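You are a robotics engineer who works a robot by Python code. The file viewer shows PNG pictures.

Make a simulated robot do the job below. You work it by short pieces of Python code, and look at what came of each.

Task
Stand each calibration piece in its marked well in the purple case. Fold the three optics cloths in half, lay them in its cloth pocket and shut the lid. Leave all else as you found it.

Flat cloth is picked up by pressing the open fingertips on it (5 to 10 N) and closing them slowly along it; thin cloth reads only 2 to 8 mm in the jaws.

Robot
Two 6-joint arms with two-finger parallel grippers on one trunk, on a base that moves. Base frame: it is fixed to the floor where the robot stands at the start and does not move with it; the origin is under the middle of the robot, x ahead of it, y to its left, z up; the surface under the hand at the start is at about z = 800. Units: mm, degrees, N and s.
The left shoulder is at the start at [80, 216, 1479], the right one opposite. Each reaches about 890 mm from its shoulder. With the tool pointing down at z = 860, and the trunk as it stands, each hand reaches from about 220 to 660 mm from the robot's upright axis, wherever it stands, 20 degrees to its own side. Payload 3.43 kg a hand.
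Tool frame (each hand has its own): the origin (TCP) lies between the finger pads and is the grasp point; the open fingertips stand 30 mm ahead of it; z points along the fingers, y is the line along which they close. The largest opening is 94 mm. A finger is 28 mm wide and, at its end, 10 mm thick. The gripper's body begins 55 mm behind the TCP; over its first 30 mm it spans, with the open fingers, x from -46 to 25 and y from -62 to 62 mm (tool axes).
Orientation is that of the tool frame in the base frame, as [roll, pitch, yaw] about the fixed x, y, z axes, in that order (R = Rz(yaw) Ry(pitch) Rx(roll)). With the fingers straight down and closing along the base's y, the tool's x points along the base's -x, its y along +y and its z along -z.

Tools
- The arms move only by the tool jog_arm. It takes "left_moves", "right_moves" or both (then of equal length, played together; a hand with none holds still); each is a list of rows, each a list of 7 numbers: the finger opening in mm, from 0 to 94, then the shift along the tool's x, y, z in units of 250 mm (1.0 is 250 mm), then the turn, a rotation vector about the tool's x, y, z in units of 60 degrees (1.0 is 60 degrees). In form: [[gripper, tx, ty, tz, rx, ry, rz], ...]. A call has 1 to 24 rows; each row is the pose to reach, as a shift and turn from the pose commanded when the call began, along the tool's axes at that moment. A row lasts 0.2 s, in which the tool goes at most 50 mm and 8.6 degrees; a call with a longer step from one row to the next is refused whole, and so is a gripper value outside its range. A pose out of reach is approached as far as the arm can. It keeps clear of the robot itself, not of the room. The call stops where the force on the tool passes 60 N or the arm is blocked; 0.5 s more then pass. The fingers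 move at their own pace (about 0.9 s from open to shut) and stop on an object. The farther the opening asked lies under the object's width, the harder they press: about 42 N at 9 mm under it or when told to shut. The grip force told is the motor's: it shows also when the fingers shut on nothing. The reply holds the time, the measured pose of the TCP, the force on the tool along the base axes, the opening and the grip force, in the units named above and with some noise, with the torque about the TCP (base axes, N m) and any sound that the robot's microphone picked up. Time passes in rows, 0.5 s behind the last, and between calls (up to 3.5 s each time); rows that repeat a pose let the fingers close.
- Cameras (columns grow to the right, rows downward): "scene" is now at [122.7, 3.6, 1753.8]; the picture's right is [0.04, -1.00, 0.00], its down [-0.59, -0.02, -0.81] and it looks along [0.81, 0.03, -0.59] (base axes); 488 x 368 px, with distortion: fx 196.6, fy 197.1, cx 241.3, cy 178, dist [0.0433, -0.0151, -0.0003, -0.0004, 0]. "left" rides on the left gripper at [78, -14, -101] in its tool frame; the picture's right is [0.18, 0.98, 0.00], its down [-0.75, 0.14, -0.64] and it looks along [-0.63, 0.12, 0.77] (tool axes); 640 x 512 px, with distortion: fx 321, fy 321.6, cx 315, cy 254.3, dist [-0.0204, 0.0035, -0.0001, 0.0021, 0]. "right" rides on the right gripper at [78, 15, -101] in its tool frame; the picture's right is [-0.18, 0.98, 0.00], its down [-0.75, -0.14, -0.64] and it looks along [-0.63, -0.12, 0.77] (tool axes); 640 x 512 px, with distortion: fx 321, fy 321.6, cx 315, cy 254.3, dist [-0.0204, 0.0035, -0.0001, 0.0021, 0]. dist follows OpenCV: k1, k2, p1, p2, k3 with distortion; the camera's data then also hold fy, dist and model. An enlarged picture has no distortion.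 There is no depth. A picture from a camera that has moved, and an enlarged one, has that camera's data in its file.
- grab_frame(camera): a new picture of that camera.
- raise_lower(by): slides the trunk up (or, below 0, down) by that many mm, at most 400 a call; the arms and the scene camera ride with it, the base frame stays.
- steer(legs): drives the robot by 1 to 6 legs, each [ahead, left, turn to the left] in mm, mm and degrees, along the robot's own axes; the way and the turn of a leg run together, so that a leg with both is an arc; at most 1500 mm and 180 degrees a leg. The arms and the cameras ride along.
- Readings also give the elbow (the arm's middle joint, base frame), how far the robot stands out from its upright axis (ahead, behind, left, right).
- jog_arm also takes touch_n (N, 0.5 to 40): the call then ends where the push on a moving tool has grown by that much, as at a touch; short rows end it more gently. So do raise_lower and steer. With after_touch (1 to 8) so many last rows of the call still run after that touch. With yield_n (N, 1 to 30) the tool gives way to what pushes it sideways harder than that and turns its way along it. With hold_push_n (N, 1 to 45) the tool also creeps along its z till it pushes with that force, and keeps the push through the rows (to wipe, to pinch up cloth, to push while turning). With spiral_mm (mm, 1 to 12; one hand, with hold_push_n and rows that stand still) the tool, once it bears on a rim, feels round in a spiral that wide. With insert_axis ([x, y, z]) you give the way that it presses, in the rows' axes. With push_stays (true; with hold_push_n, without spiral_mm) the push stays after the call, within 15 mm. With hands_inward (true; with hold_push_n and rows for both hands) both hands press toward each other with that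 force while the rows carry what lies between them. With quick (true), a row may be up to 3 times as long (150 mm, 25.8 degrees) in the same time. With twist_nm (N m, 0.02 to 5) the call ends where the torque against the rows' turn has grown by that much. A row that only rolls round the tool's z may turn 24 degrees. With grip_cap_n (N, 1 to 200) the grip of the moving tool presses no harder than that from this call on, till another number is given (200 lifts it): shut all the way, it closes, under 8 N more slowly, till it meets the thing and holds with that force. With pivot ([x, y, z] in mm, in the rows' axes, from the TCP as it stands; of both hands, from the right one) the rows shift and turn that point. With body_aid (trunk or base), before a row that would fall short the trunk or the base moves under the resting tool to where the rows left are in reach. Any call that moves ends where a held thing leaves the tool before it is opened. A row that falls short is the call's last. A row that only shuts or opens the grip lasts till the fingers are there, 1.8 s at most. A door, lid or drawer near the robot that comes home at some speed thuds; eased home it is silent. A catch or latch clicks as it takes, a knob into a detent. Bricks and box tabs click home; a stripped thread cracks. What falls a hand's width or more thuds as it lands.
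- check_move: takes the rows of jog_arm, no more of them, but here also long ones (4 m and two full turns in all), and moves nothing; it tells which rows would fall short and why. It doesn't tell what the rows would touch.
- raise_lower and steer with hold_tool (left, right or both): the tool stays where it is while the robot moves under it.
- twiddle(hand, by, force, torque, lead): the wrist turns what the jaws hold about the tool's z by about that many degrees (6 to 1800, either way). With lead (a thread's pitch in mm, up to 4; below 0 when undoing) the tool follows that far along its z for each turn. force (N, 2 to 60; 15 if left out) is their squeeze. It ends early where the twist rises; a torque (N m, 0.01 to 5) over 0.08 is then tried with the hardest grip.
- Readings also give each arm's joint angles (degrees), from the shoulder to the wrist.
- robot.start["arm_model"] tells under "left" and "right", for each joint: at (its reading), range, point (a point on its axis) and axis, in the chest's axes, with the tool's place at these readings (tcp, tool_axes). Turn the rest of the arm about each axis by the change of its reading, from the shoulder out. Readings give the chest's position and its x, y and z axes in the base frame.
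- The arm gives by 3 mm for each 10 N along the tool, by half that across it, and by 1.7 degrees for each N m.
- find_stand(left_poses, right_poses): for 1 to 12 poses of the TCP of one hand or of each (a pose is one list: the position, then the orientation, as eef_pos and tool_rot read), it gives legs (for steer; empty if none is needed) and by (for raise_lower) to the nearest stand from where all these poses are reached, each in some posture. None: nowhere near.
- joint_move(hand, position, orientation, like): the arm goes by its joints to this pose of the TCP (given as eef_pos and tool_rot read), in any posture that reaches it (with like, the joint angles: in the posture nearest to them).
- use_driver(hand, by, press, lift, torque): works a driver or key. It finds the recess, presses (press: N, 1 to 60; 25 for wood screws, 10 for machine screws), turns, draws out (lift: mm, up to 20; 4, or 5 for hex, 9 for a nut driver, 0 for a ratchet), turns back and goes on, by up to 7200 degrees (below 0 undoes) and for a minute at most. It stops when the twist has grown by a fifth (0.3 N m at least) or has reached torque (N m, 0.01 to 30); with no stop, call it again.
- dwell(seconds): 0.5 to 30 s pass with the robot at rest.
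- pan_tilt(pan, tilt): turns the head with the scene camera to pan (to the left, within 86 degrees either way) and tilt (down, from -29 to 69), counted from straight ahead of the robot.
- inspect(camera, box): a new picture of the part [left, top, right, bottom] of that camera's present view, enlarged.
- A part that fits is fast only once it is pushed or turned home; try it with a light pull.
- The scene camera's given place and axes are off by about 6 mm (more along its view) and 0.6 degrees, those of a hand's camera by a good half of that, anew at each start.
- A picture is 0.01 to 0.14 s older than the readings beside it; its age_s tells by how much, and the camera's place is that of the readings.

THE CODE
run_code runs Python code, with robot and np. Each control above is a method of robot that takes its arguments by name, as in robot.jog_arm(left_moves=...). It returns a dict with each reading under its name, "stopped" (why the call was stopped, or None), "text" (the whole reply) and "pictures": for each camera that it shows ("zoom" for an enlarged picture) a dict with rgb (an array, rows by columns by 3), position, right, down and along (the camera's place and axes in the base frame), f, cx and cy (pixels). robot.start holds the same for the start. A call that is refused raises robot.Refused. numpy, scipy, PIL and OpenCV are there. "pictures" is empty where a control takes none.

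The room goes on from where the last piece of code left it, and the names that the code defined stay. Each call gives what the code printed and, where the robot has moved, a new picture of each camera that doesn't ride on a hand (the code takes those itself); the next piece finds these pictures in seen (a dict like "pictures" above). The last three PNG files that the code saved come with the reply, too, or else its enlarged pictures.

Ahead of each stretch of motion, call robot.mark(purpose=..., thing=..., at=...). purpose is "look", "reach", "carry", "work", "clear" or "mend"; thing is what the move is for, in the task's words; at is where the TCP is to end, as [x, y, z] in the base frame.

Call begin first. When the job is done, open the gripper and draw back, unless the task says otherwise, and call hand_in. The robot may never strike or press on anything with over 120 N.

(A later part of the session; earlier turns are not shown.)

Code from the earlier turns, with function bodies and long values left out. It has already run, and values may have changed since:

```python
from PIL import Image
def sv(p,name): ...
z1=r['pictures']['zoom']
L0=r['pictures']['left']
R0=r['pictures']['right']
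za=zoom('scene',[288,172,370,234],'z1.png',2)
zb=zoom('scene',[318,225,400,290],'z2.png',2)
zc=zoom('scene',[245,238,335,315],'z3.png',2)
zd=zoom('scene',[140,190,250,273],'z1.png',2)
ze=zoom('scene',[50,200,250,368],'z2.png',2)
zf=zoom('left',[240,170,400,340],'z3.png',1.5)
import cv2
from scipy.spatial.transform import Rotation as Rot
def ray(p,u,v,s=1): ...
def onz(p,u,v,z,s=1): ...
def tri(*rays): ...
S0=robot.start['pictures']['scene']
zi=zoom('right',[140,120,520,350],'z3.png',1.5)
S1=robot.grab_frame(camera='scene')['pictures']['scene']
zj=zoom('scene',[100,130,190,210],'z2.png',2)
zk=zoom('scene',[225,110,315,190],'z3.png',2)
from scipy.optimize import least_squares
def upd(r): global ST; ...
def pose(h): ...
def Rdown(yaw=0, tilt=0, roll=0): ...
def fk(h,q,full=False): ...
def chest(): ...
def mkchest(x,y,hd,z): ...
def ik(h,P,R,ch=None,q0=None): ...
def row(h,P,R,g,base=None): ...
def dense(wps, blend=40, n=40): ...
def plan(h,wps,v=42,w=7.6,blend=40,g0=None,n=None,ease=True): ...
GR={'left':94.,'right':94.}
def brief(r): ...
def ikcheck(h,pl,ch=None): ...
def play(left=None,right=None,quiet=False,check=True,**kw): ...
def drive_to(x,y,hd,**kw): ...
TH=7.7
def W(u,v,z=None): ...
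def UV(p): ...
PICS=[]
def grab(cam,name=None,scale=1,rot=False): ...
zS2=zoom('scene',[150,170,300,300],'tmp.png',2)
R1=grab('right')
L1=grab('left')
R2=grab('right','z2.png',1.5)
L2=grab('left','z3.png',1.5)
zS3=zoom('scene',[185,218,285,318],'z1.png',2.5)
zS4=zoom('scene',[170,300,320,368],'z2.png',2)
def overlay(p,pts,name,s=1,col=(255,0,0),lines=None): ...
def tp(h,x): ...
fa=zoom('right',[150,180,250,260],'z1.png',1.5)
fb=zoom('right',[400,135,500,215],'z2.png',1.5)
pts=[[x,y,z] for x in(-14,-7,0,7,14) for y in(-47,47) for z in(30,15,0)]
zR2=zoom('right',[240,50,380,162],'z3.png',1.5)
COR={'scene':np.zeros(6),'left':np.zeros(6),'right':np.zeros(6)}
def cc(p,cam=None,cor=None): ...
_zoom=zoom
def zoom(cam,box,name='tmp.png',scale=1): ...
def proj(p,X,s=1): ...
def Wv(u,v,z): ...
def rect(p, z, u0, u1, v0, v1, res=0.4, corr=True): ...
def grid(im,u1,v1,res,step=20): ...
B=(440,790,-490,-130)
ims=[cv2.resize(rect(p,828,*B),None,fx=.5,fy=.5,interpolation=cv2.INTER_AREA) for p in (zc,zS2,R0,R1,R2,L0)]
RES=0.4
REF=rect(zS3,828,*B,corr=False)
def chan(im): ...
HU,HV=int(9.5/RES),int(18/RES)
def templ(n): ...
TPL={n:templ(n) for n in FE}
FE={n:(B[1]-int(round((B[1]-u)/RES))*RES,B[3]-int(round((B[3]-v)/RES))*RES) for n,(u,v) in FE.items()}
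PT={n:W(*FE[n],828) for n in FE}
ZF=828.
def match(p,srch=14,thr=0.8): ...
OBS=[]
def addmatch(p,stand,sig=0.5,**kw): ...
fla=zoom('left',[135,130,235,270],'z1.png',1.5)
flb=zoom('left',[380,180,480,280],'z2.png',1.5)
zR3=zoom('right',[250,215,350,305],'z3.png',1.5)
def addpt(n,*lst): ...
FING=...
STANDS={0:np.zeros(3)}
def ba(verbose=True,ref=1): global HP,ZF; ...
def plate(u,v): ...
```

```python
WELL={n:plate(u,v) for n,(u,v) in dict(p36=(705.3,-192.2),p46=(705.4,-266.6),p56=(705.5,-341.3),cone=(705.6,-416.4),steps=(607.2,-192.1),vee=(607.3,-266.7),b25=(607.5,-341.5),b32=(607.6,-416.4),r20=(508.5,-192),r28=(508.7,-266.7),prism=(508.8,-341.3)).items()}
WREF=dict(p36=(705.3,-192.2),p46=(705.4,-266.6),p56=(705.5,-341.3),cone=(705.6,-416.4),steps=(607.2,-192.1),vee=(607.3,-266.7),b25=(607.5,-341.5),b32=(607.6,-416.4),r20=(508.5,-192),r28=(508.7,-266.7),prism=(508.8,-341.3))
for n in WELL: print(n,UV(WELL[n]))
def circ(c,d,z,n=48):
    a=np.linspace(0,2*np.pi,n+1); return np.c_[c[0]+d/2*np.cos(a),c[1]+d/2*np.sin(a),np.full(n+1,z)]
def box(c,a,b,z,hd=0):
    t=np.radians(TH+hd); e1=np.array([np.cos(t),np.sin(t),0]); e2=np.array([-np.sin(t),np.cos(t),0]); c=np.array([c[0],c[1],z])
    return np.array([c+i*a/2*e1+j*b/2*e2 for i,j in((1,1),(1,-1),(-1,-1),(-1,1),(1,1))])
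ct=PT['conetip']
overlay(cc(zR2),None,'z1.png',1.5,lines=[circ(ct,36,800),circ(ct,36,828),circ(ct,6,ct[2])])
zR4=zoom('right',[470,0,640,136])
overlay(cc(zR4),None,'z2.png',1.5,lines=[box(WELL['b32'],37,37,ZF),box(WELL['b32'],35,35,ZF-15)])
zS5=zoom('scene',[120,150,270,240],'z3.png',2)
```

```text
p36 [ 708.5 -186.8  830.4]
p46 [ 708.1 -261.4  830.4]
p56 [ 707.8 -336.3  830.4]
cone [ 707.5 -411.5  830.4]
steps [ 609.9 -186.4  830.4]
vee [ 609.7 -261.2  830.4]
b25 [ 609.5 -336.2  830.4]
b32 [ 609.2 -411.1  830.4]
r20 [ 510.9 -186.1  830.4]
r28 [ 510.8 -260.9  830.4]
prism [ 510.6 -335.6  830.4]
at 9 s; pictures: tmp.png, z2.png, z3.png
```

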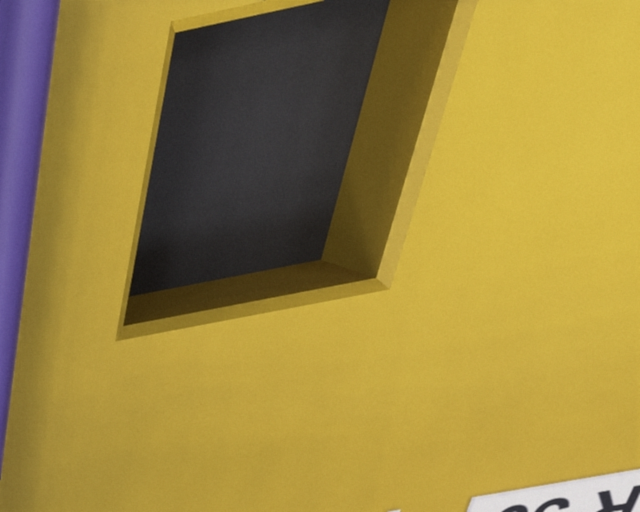

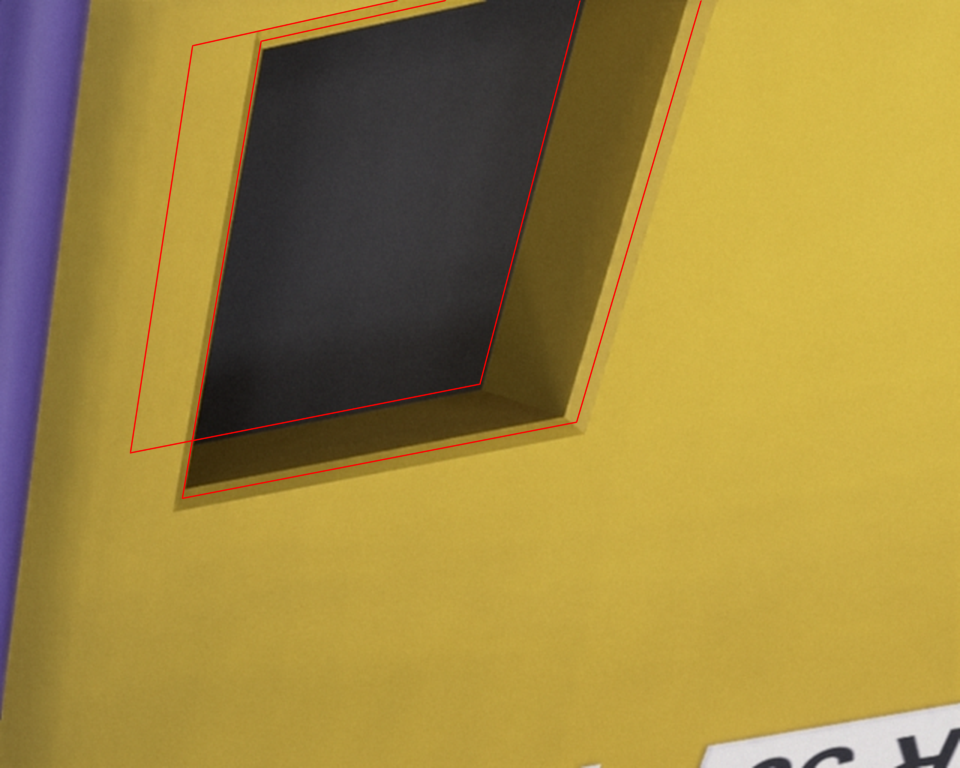

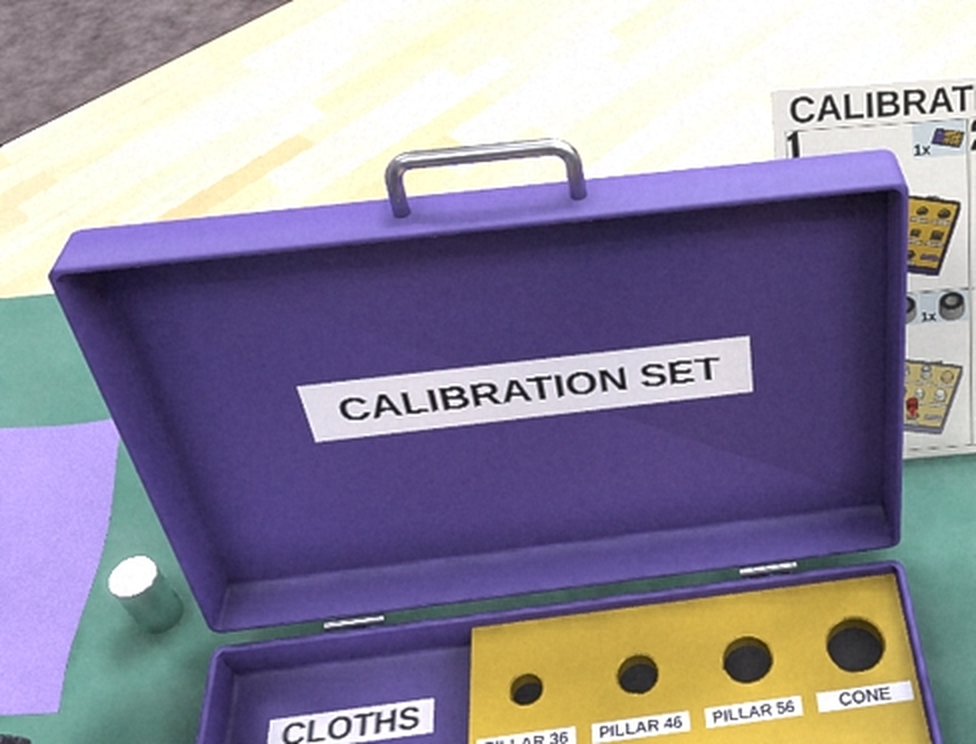

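```python
def zoom(cam,box,name=None,scale=1):
    z=robot.inspect(camera=cam,box=[float(b) for b in box])['pictures']['zoom']; z['cam']=cam
    if cam!='scene': z['tcp']=pose(cam)
    if name:
        im=Image.fromarray(np.asarray(z['rgb']).astype(np.uint8))
        im.resize((int(im.width*scale),int(im.height*scale)),Image.LANCZOS).save(name)
    return z
def zoom_at(cam,X,half,name=None,scale=1):
    p=robot.grab_frame(camera=cam)['pictures'][cam]; p['cam']=cam
    u,v=proj(cc(p),X)[0]; H,Wd=p['rgb'].shape[:2]; hy=half*H/Wd
    u=np.clip(u,half,Wd-half); v=np.clip(v,hy,H-hy)
    return zoom(cam,[round(u-half),round(v-hy),round(u+half),round(v+hy)],name,scale)
overlay(cc(zR2),None,'z1.png',1.5,lines=[circ(ct,36,800),circ(ct,36,828),circ(ct,6,ct[2])])
for n,a,b in (('lid rim top left',(50,275),(59,79)),('lid rim top right',(906,189),(288,69)),('handle L',(402,160),(151,58)),('handle R',(570,146),(196,55)),('hinge R',(768,568),(233,192))):
    X,e=tri(ray(cc(zS5),*a,2),ray(cc(z1),*b)); print(n,UV(X),e)
zR5=zoom_at('right',PT['p36top'],45); zR6=zoom_at('right',PT['r28top'],60)
overlay(cc(zR5),None,'z2.png',1.5,lines=[circ(PT['p36top'],18,800),circ(PT['p36top'],18,PT['p36top'][2])])
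overlay(cc(zR6),None,'z3.png',1.5,lines=[circ(PT['r28top'],50,800),circ(PT['r28top'],50,PT['r28top'][2])])
```

```text
lid rim top left [ 833.6   19.3 1152.6] [5.8, 5.8]
lid rim top right [ 832.5 -452.2 1144.6] [1.3, 1.3]
handle L [ 873.1 -170.2 1166.8] [0.1, 0.1]
handle R [ 869.8 -264.3 1168.6] [0.6, 0.6]
hinge R [ 767.5 -359.8  840.9] [1.4, 1.4]
at 9 s; pictures: z1.png, z2.png, z3.png
```

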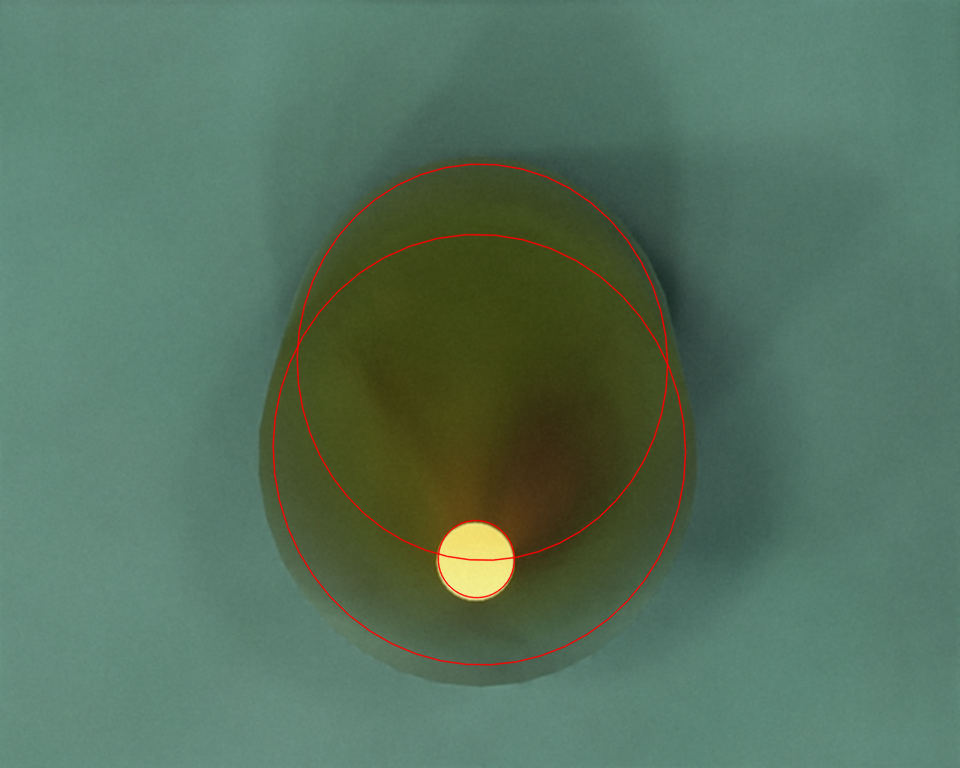

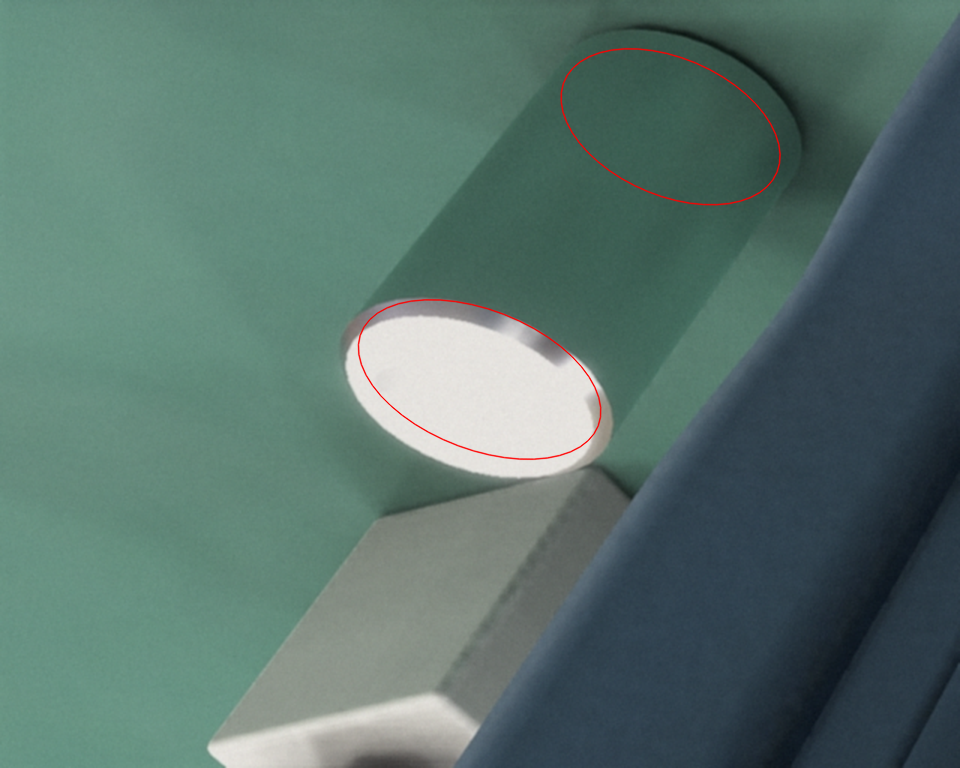

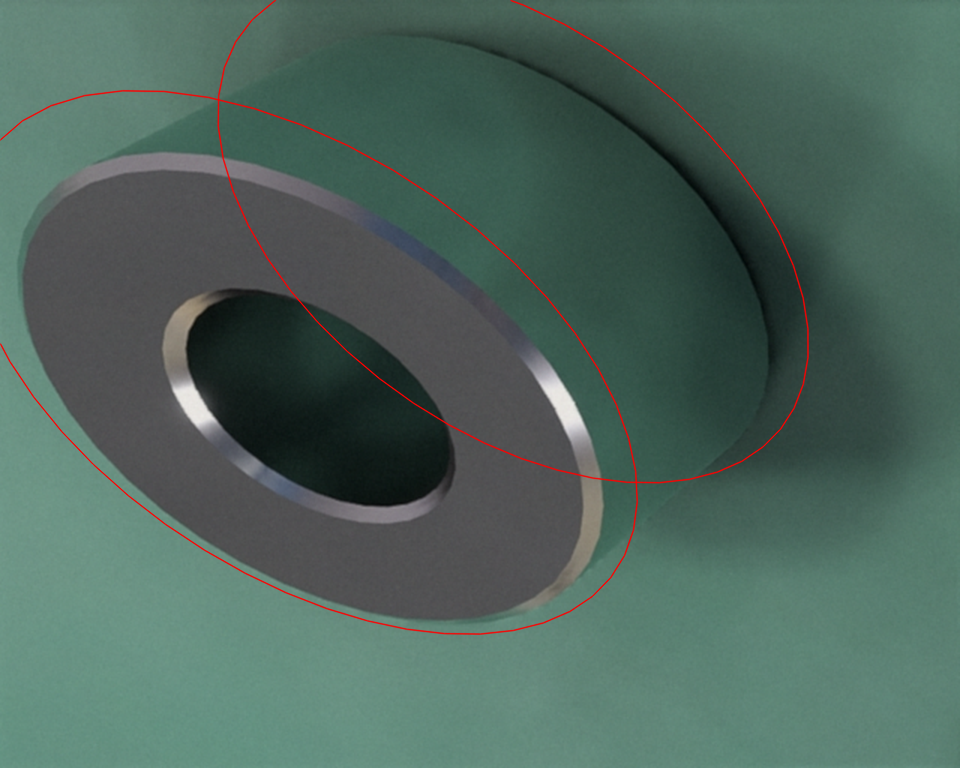

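```python
def Rt(hd,tilt=0,roll=0): return Rdown(TH+hd,tilt,roll)
def mark(purpose,thing,at): robot.mark(purpose=purpose,thing=thing,at=[round(float(a),1) for a in at])
def at(P,z): return np.array([P[0],P[1],z],float)
def grip(h,g,quiet=False,**kw):
    r=upd(robot.jog_arm(**{h+'_moves':[[float(g),0,0,0,0,0,0]]},**kw)); GR[h]=g
    if not quiet: brief(r)
    return r
def go(h,wps,pre=None,**kw):
    pk={k:kw.pop(k) for k in('v','w','blend','g0','n','ease') if k in kw}
    if pre is not None: pk['g0']=pre
    pl=plan(h,wps,**pk)
    if pre is not None: pl=[(*pose(h),pre)]+pl
    return play(**{h:pl},**kw)
C=PT['conetip']
mark('reach','cone',at(C,848))
go('right',[(at(C,895),Rt(30),60),(at(C,848),Rt(35),60)],blend=30,v=30)
z=zoom_at('right',at(C,830),130)
overlay(cc(z),None,'z1.png',1.5,lines=[circ(C,38,800),circ(C,38,830),circ(C,6,852.4)])
grip('right',26)
z=zoom_at('right',at(C,830),130)
overlay(cc(z),None,'z2.png',1.5,lines=[circ(C,38,800),circ(C,38,830),circ(C,6,852.4)])
```

```text
t=11.3 stop=None
 l [623.3, 183.4, 969.9] rot [-179.9, 14.0, 173.0] F [1.8, -0.1, 0.0] gap 93.9 gf 0.1
 r [690.8, -450.5, 848.4] rot [-179.9, -0.1, -137.1] F [0.0, 0.3, 0.3] gap 61.2 gf 0.0
 right joints allow a turn about the tool's z of: [210.0, -130.0]
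t=12.1 stop=None
 l [623.3, 183.4, 969.9] rot [-179.9, 14.1, 173.0] F [1.8, 0.0, -0.1] gap 93.9 gf 0.1
 r [690.9, -450.4, 848.1] rot [-179.9, -0.1, -137.2] F [-0.2, 0.6, 0.5] gap 37.2 gf 41.5
 right joints allow a turn about the tool's z of: [210.0, -130.0]
at 12 s; pictures: scene, z1.png, z2.png
```

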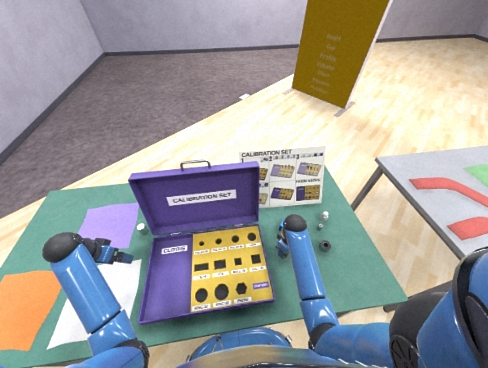

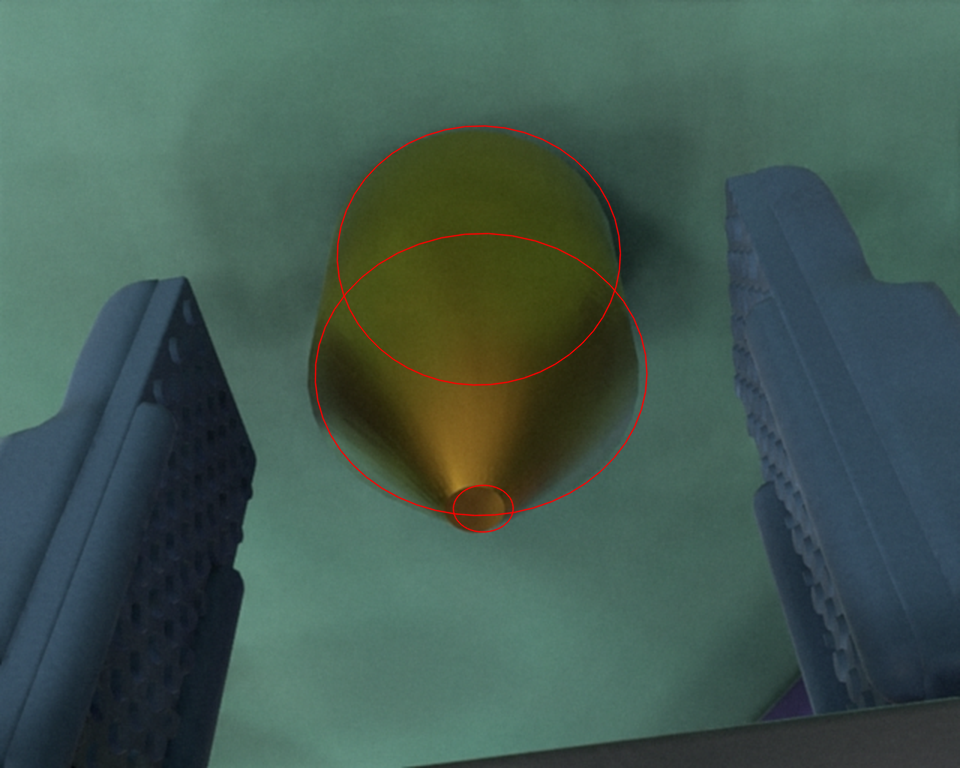

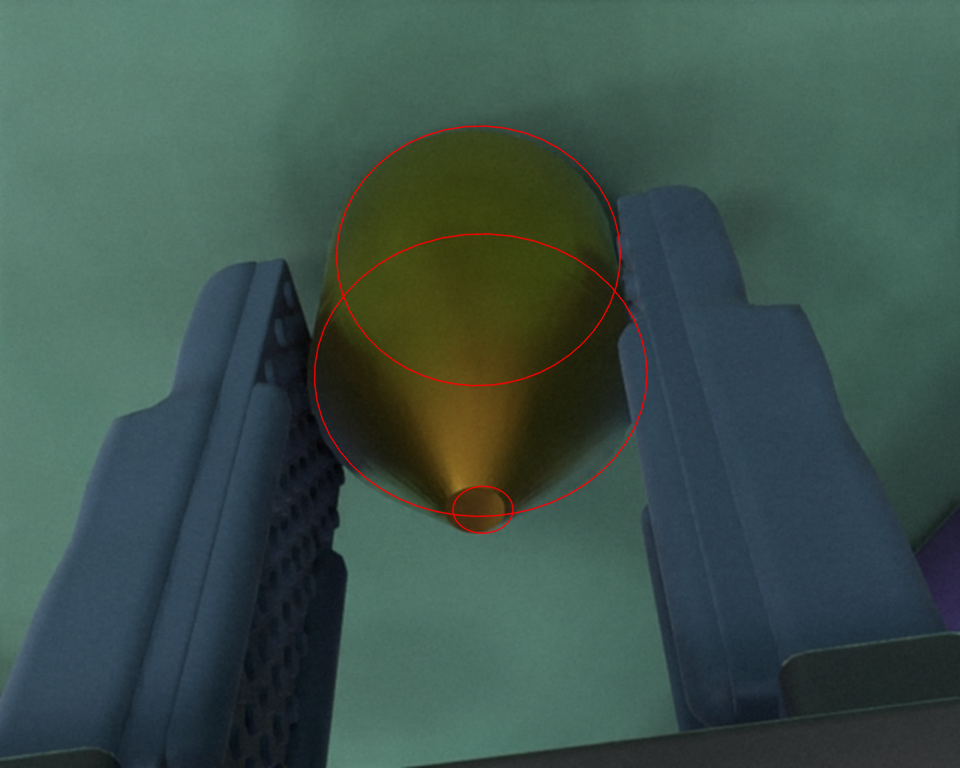

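```python
Wl=WELL['cone']
mark('carry','cone',at(Wl,863.5))
go('right',[(at(C,912),Rt(42),26),(at(Wl,912),Rt(72),26),(at(Wl,888),Rt(76),26)],blend=[40,20],v=36)
p=grab('right'); m=match(p); print({n:(round(float(a[2]),1),round(float(a[3]),1)) for n,a in m.items()})
z=zoom_at('right',Wl,130); P,R=pose('right')
overlay(cc(z),None,'z1.png',1.5,lines=[circ(Wl,43.5,ZF),circ(P,38,P[2]-48)])
overlay(cc(p),None,'z2.png',1.5)
```

```text
t=14.4 stop=None
 l [623.5, 183.2, 969.9] rot [-179.9, 14.0, 173.0] F [1.8, -0.9, -0.6] gap 93.9 gf 0.0
 r [756.7, -313.3, 888.5] rot [-179.9, 0.1, -96.4] F [-0.2, 0.7, -4.8] gap 37.2 gf 41.7
 right joints allow a turn about the tool's z of: [230.0, -110.0]
{'f030': (1.3, -1.5), 'f031': (1.5, -1.3), 'f110': (1.4, -1.7), 'f111': (1.4, -1.5), 'f120': (1.3, -1.3), 'f121': (1.2, -1.2)}
at 14 s; pictures: scene, z1.png, z2.png
```

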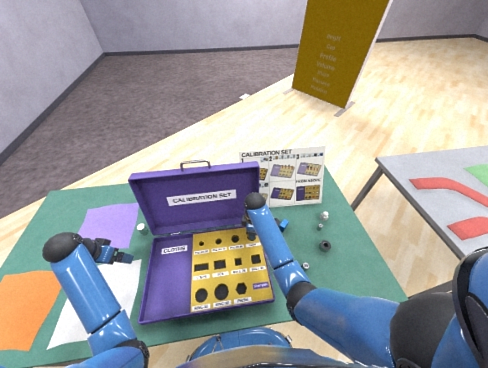

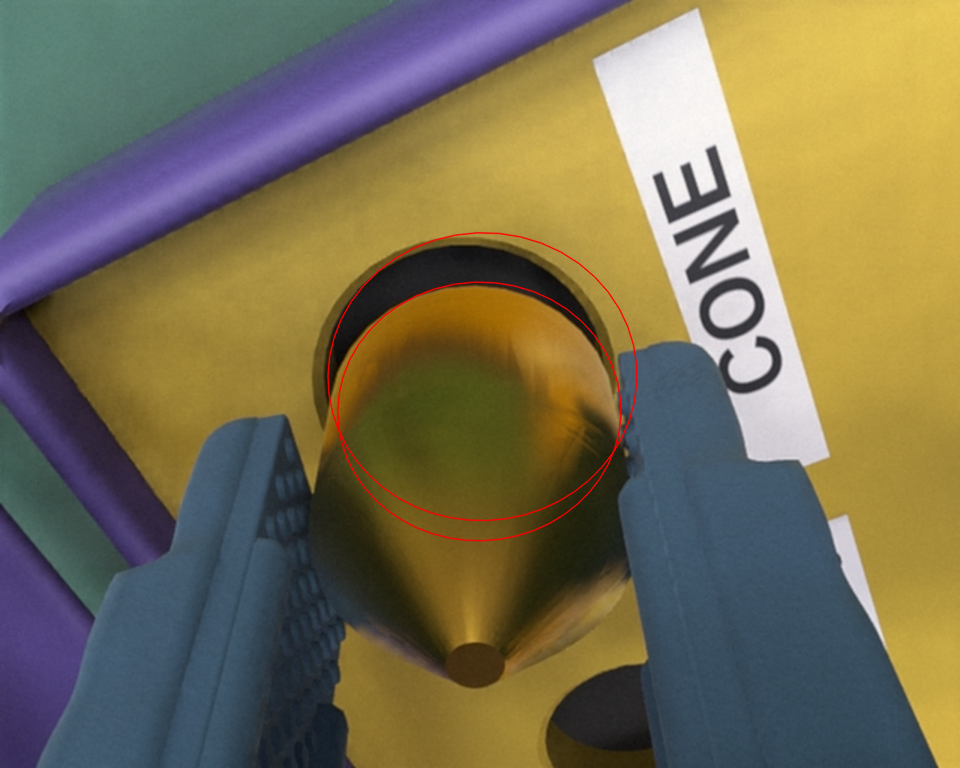

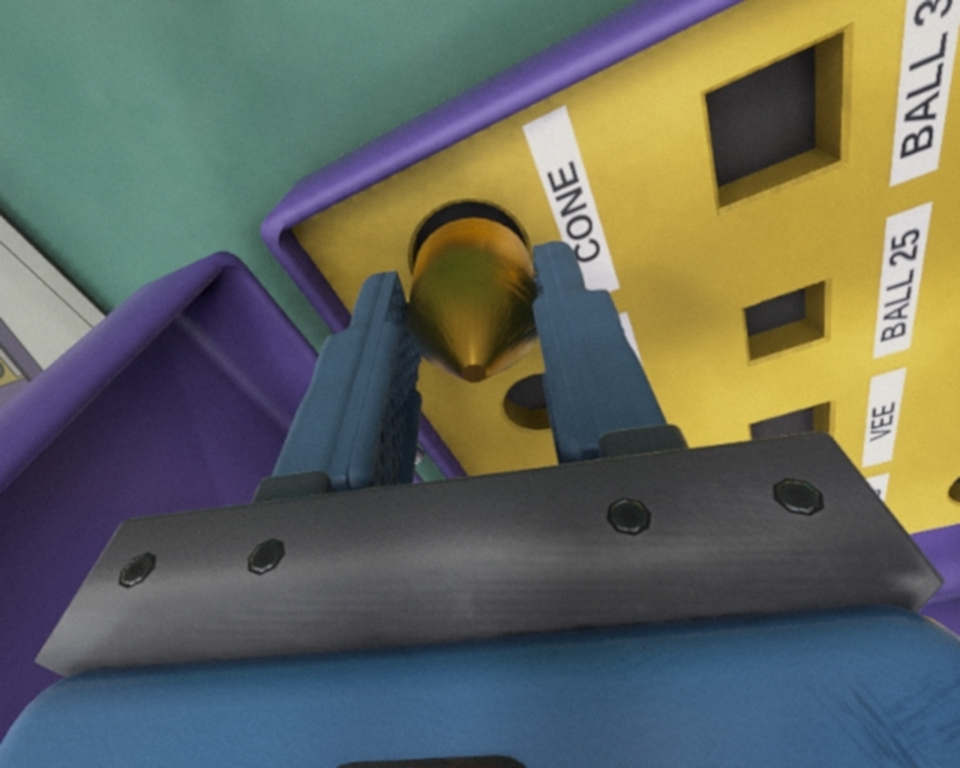

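```python
addmatch(p,1)
s=ba(); WELL={n:plate(*WREF[n]) for n in WREF}
def fitc(p,px,z,d=None,s=1.5):
    X=np.array([onz(cc(p),u,v,z,s) for u,v in px])[:,:2]
    x0=np.r_[X.mean(0),20] if d is None else X.mean(0)
    r_=least_squares(lambda x:np.linalg.norm(X-x[:2],axis=1)-(x[2] if d is None else d/2),x0)
    return at(r_.x,z),(2*r_.x[2] if d is None else d),np.abs(r_.fun).max()
c1=fitc(z,[(313,370),(325,315),(375,262),(460,238),(540,257),(595,310),(612,360)],ZF)
c2=fitc(z,[(345,355),(400,302),(475,286),(550,303),(600,355)],P[2]-48,38)
print(UV(c1[0]),c1[1:],UV(c2[0]),c2[1:],'model',UV(WELL['cone']),'tcp',UV(P),'tip',UV(onz(cc(z),475,665,P[2]+4.4,1.5)))
```

```text
rms 0.3564605278622542 n 462
{'scene': [-2.21, 1.3, -2.84, 0.31, -0.08, 0.34], 'left': [2.27, -3.76, 0.16, -0.08, -0.11, -0.4], 'right': [-0.42, 0.69, 7.46, -0.02, 0.11, 0.31]}
fing [13.6 47.3 29.6] plate [0.63, -0.57, 0.72, 0.37, 3.36, 5.45, -0.19, -0.15, 828.56] stands {1: [0.0, 0.0, 0.0], 0: [-0.12, 0.32, 0.03]}
cl_fl [725.9 -10.4 802.4]
cl_fr [ 725.9 -121.6  801.5]
cl_nl [702.4 -10.3 801.8]
conetip [ 625.8 -538.7  850.7]
lil_nr [754.9 138.7 797.7]
p36top [ 718.2 -741.   830.6]
p56top [819.2  80.6 854.2]
r28top [ 626.1 -723.4  827.9]
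st_bnl [ 736.6 -546.8  800.4]
st_bnr [ 721.4 -564.1  800.3]
st_tfl [ 776.9 -582.6  828.9]
st_tfr [ 762.2 -600.2  828.1]
st_tnl [ 736.3 -546.6  847.8]
st_tnr [ 721.  -563.9  847.9]
wh_fr [694.5  72.6 798. ]
[ 710.4 -411.7  828.6] (np.float64(42.50398943030579), np.float64(0.2266000817281153)) [ 708.9 -411.7  840.5] (38, np.float64(0.2270600745568565)) model [ 709.  -411.8  828.6] tcp [ 707.9 -411.9  888.5] tip [ 708.4 -412.8  892.9]
at 14 s; pictures: none, as the robot has not moved
```

```python
def insert(h,d,zend,zmid=None,touch=8,R=None):
    P,R0_=pose(h); R=R0_ if R is None else R; Q=P+np.array([d[0],d[1],0.])
    pl=[(at(Q,P[2]-2),R,GR[h])]
    zs=np.linspace(P[2]-2,zend,int(np.ceil((P[2]-2-zend)/4.5))+1)[1:]
    pl+=[(at(Q,z),R,GR[h]) for z in zs]
    return play(**{h:pl},touch_n=touch)
r=insert('right',c1[0]-c2[0],857)
grab('right','z1.png',1.5)
```

```text
t=16.7 stop=stopped in row 8 (right hand): the force on the tool changed by as much as was asked; the commanded pose now lies on the row's line, as far along as the tool got
 l [623.3, 183.3, 969.8] rot [-179.9, 14.0, 173.0] F [1.7, 0.0, -0.2] gap 93.9 gf 0.1
 r [758.8, -312.6, 862.1] rot [-179.9, 0.1, -96.4] F [0.2, 0.1, -2.3] gap 37.2 gf 41.5
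 right joints allow a turn about the tool's z of: [230.0, -110.0] | stopped in row 8 (right hand): the force on the tool changed by as much as was asked; the commanded pose now lies on the row's line, as far along as the tool got
at 17 s; pictures: scene, z1.png
```

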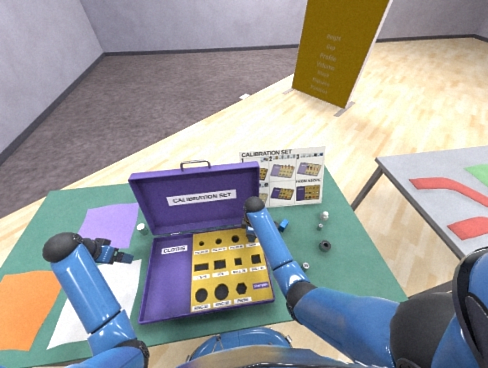

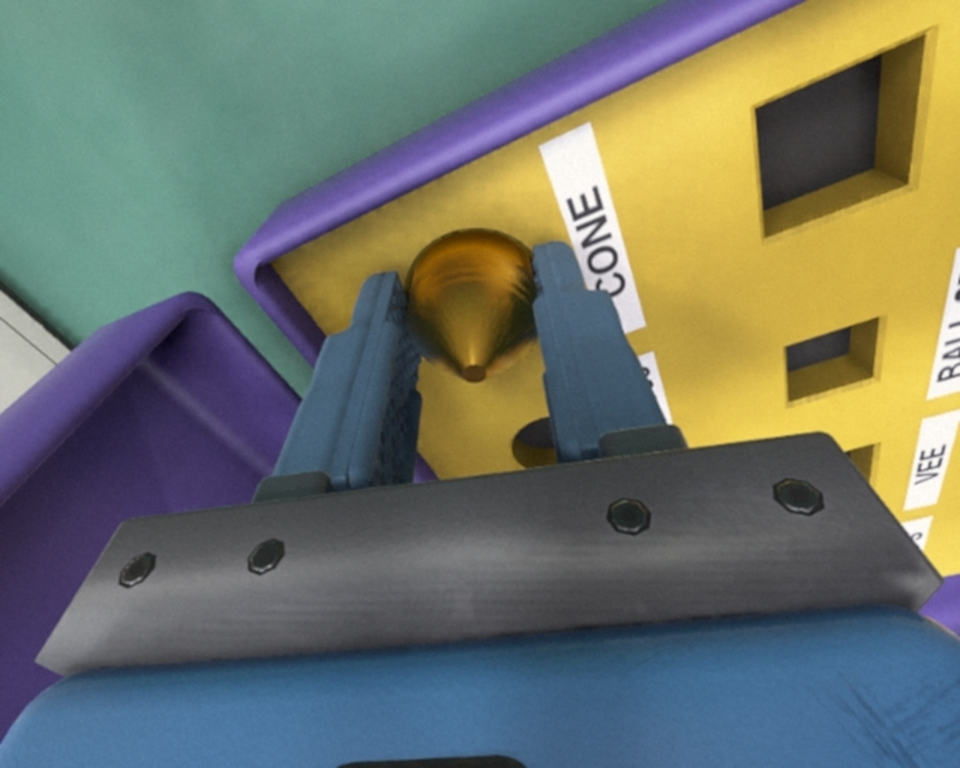

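```python
addmatch(PICS[-1],1)
z=zoom_at('scene',W(552,-605,830),30,'z1.png',2)
a=onz(cc(zb),511,589,845.5,2); b=onz(cc(zk),591,441,845.5,2); print(UV(a),UV(b),UV(onz(cc(R2),205,-2,845.5,1.5)))
C=a
P,R=pose('right')
mark('clear','cone',at(P,925))
grip('right',47,quiet=True)
mark('reach','pillar 46',at(C,850))
go('right',[(at(P,930),R,47),(at(C,925),Rt(38),48),(at(C,895),Rt(35),48)],blend=[35,25])
z=zoom_at('right',at(C,825),100)
overlay(cc(z),None,'z2.png',1.5,lines=[circ(C,26,799.5),circ(C,26,845.5)])
```

```text
[ 551.2 -601.8  845.5] [ 551.4 -600.8  845.5] [ 555.9 -602.4  845.5]
t=19.8 stop=None
 l [623.2, 183.3, 969.9] rot [-179.9, 14.1, 173.0] F [1.7, -0.5, 0.8] gap 93.9 gf 0.0
 r [626.3, -523.3, 895.0] rot [179.6, 0.0, -137.1] F [0.8, 0.9, 0.0] gap 47.1 gf 0.1
 right joints allow a turn about the tool's z of: [220.0, -120.0]
at 20 s; pictures: scene, z1.png, z2.png
```

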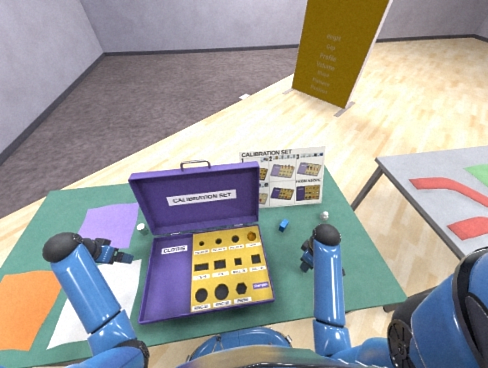

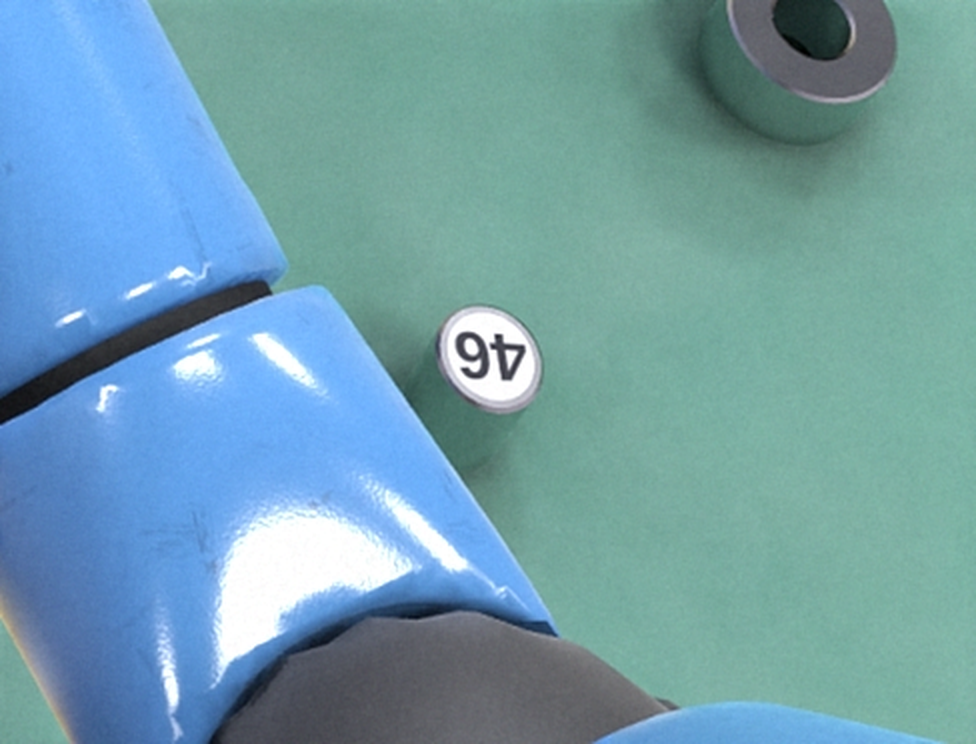

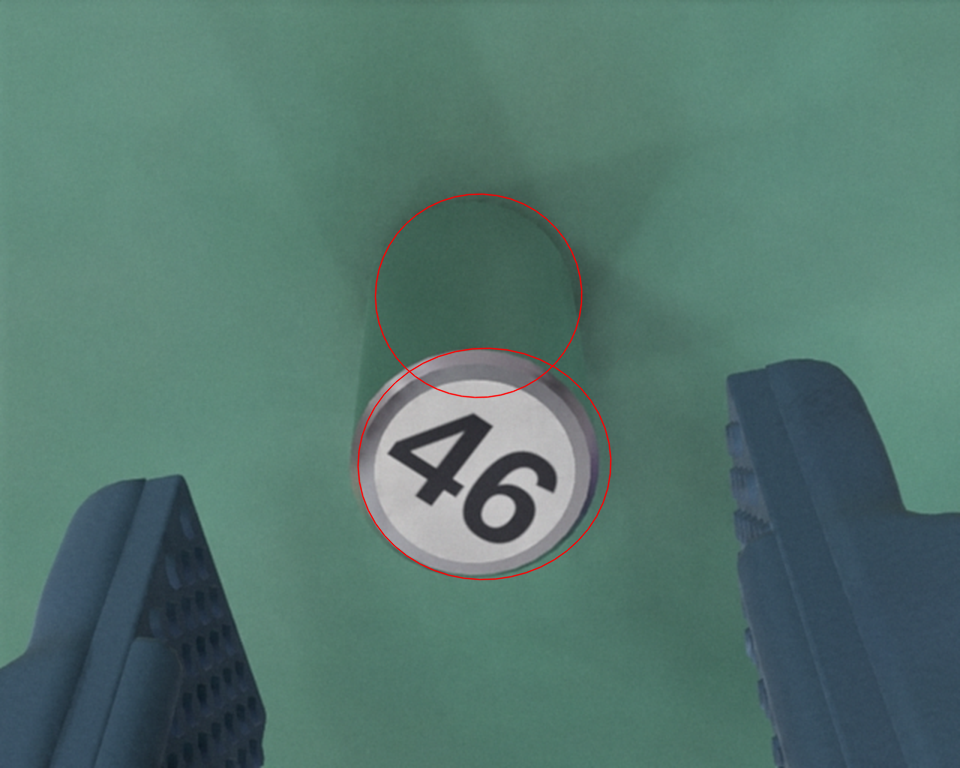

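```python
C=onz(cc(z),475,464,845.5,1.5); print(UV(C))
go('right',[(at(C,850),Rt(35),48)],v=22,quiet=True)
r=grip('right',14)
Wl=WELL['p46']
assert r['right_finger_gap']>20
mark('carry','pillar 46',at(Wl,864))
go('right',[(at(C,925),Rt(35),14),(at(Wl,925),Rt(35),14),(at(Wl,888),Rt(35),14)],blend=[45,25])
def hover_look(h,Wl,dw,dp,zb_,half=100,name='z1.png'):
    p=grab(h); m=addmatch(p,STAND); print({n:(round(float(a[2]),1),round(float(a[3]),1)) for n,a in m.items()})
    z=zoom_at(h,Wl,half); P,R=pose(h)
    overlay(cc(z),None,name,1.5,lines=[circ(Wl,dw,ZF),circ(P,dp,P[2]-zb_)])
    return z,P
STAND=1
z,P=hover_look('right',Wl,31,26,50.5)
```

```text
[ 551.  -602.9  845.5]
t=22.0 stop=None
 l [623.2, 183.4, 969.9] rot [-179.9, 14.1, 173.0] F [1.7, -0.5, 0.7] gap 93.9 gf 0.1
 r [627.0, -523.6, 850.2] rot [-179.8, 0.0, -137.5] F [0.8, 0.2, 0.0] gap 25.1 gf 41.8
 right joints allow a turn about the tool's z of: [220.0, -120.0]
t=25.0 stop=None
 l [623.4, 183.2, 969.9] rot [-179.9, 14.0, 173.0] F [2.2, -0.9, 1.0] gap 93.9 gf 0.1
 r [737.9, -164.2, 887.2] rot [-179.8, 0.0, -137.5] F [0.8, 0.7, -1.8] gap 25.1 gf 41.8
 right joints allow a turn about the tool's z of: [170.0, -160.0]
{'f000': (0.2, -0.1), 'f001': (0.2, -0.1), 'f010': (0.3, -0.0), 'f011': (0.3, -0.1)}
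at 25 s; pictures: scene, z1.png
```

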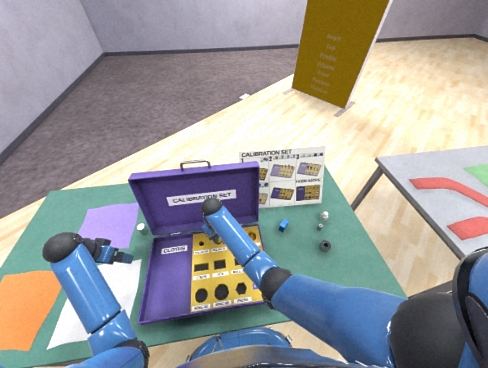

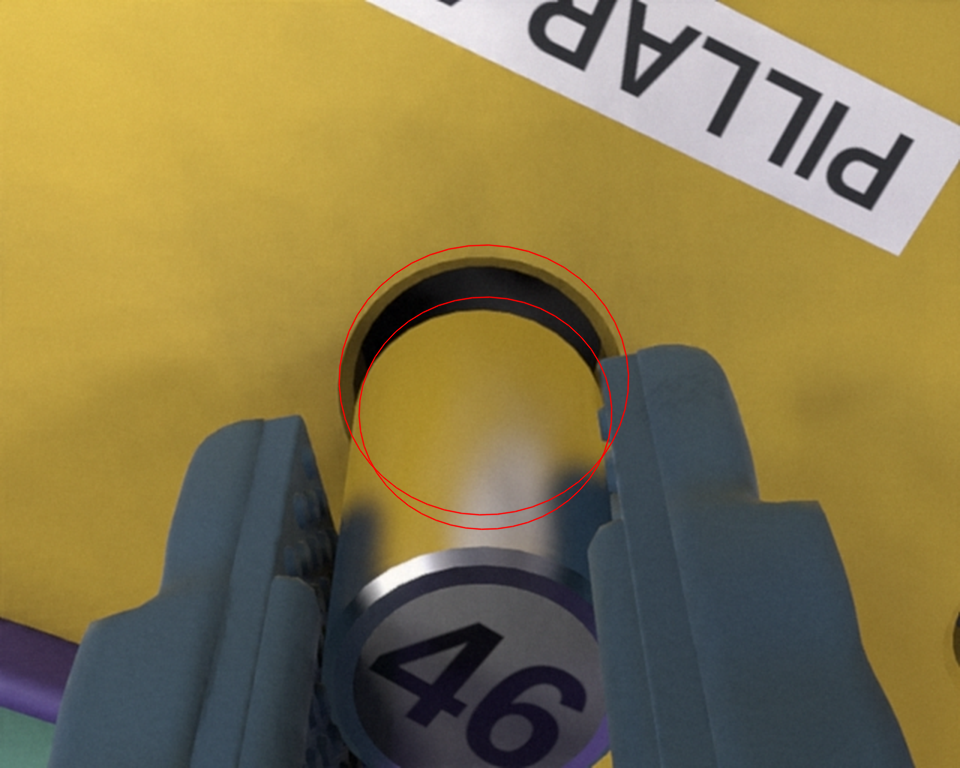

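```python
c1=fitc(z,[(339,385),(355,322),(405,275),(482,257),(550,272),(600,312),(620,352)],ZF)
c2=fitc(z,[(362,385),(400,335),(480,310),(545,326),(595,372)],P[2]-49.7,26)
print(UV(c1[0]),c1[1:],UV(c2[0]),c2[1:],'model',UV(WELL['p46']),'tcp',UV(P))
r=insert('right',c1[0]-c2[0],859)
assert r['right_eef_pos'][2]<866
P,R=pose('right'); C=PT['p36top']
mark('clear','pillar 46',at(P,930))
grip('right',35,quiet=True)
mark('reach','pillar 36',at(C,847.5))
go('right',[(at(P,932),R,35),(at(C,925),Rt(8),42),(at(C,888),Rt(5),42)],blend=[35,30],v=45)
z=zoom_at('right',at(C,820),100)
overlay(cc(z),None,'z2.png',1.5,lines=[circ(C,20,799.5),circ(C,20,835.5)])
grab('right','z1.png',1.5)
zs=zoom('scene',[185,218,285,318],'z3.png',2)
```

```text
[ 710.8 -261.3  828.6] (np.float64(30.95354682040879), np.float64(0.1853783492158776)) [ 710.3 -261.6  837.5] (26, np.float64(0.13882033440118313)) model [ 709.7 -261.5  828.6] tcp [ 709.2 -261.6  887.2]
t=27.2 stop=stopped in row 7 (right hand): the force on the tool changed by as much as was asked; the commanded pose now lies on the row's line, as far along as the tool got
 l [623.4, 183.4, 969.8] rot [-179.9, 14.0, 173.0] F [2.8, -0.9, -0.3] gap 93.9 gf 0.0
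 r [739.0, -163.5, 864.2] rot [-179.7, 0.0, -137.5] F [0.9, 0.2, -1.3] gap 25.1 gf 41.3
 right joints allow a turn about the tool's z of: [170.0, -160.0] | stopped in row 7 (right hand): the force on the tool changed by as much as was asked; the commanded pose now lies on the row's line, as far along as the tool got
t=31.8 stop=None
 l [623.4, 183.4, 969.9] rot [-179.9, 14.0, 173.0] F [2.4, -1.1, -0.6] gap 93.9 gf 0.0
 r [812.3, -638.3, 886.3] rot [179.6, -0.1, -167.1] F [-0.5, -0.5, -0.2] gap 41.0 gf 0.0
 right joints allow a turn about the tool's z of: [200.0, -140.0]
at 32 s; pictures: scene, z2.png, z1.png, z3.png
```

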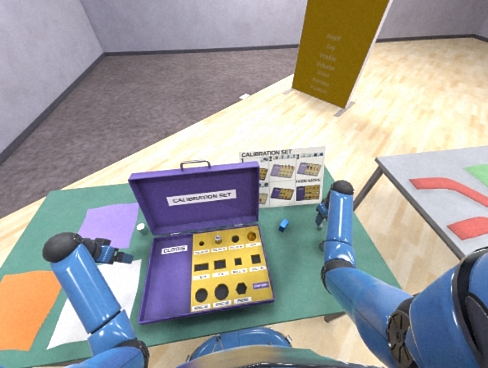

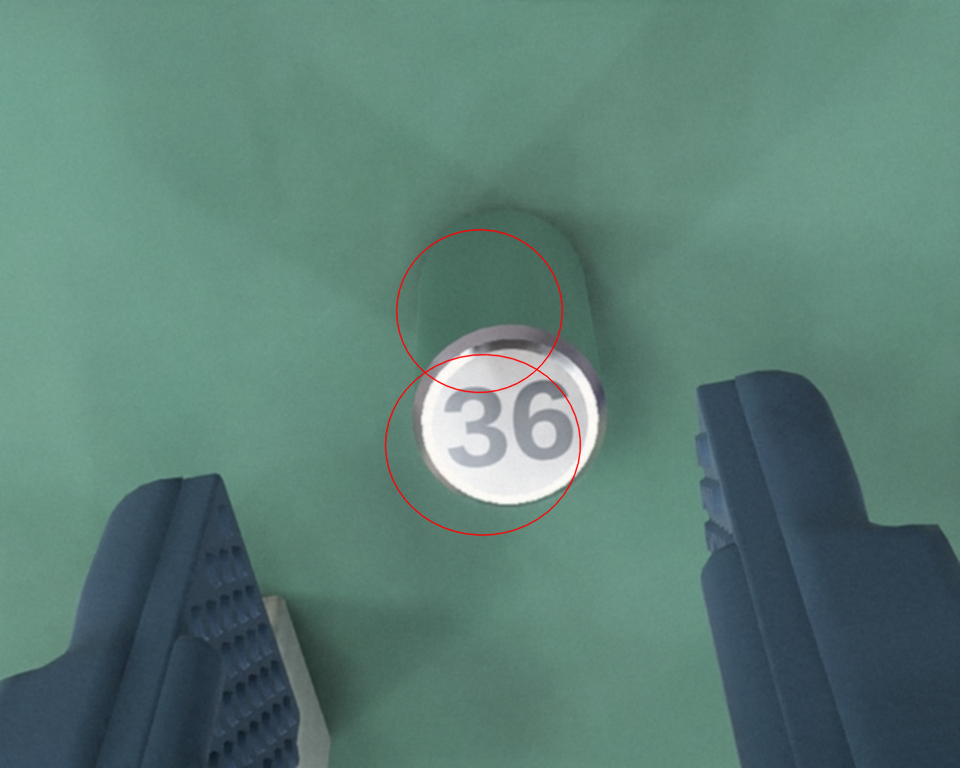

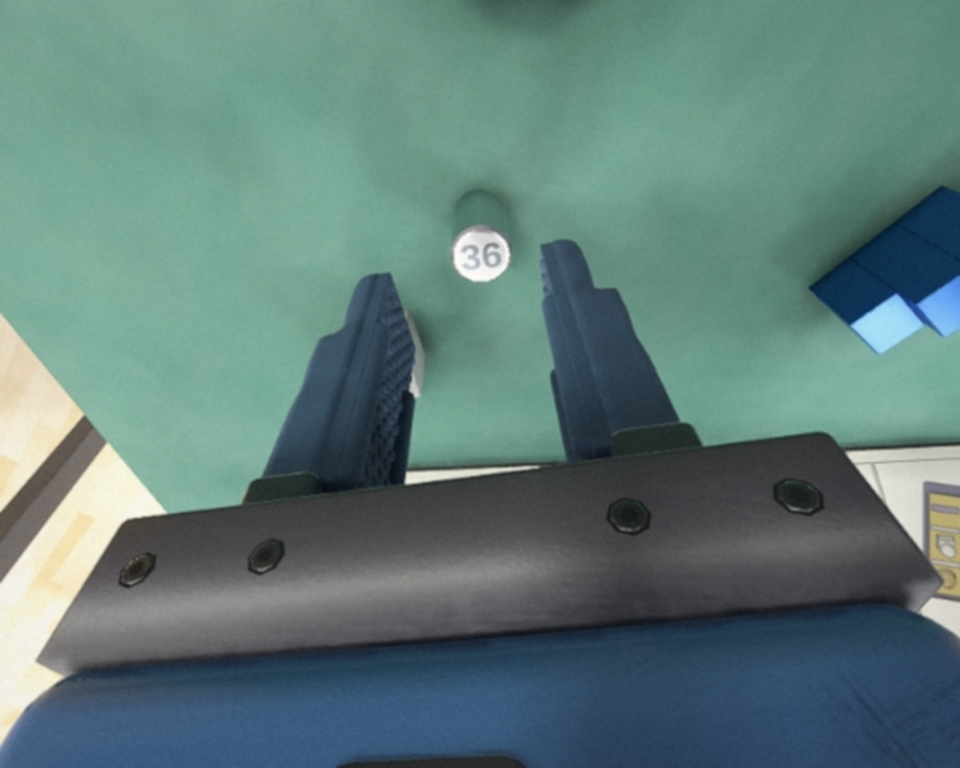

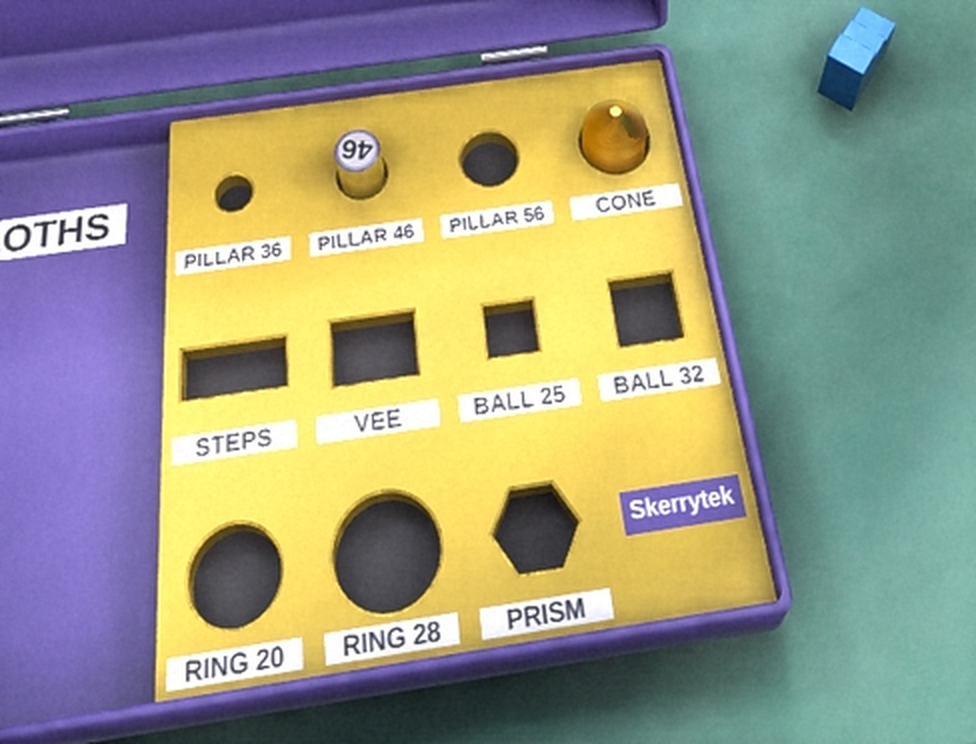

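```python
C=onz(cc(z),511,418,835.5,1.5); print(UV(C))
for n in WELL: WELL[n]=plate(*WREF[n])+W(0.8,0,0)
go('right',[(at(C,870),Rt(5),42),(at(C,847.5),Rt(5),42)],v=18,blend=10,quiet=True)
r=grip('right',8)
assert r['right_finger_gap']>15
Wl=WELL['p36']
mark('carry','pillar 36',at(Wl,861.5))
go('right',[(at(C,932),Rt(8),8),(at(Wl,932),Rt(35),8),(at(Wl,885),Rt(35),8)],blend=[45,25],v=46)
z,P=hover_look('right',Wl,25,20,47.2)
```

```text
[ 715.2 -737.8  835.5]
t=34.0 stop=None
 l [623.4, 183.3, 969.9] rot [-179.9, 14.0, 173.0] F [2.5, -1.2, -0.5] gap 93.9 gf 0.1
 r [807.7, -634.6, 847.6] rot [-179.9, -0.2, -167.1] F [-0.5, -0.6, 0.8] gap 18.6 gf 41.6
 right joints allow a turn about the tool's z of: [200.0, -140.0]
t=37.7 stop=None
 l [623.4, 183.3, 969.8] rot [-179.9, 14.0, 173.0] F [2.5, -0.6, 0.0] gap 93.9 gf 0.0
 r [730.9, -89.2, 884.1] rot [-179.9, 0.3, -137.6] F [-0.9, 0.9, -0.2] gap 18.6 gf 41.6
 right joints allow a turn about the tool's z of: [170.0, -170.0]
{'f000': (0.3, 0.1), 'f001': (0.3, 0.0)}
at 38 s; pictures: scene, z1.png
```

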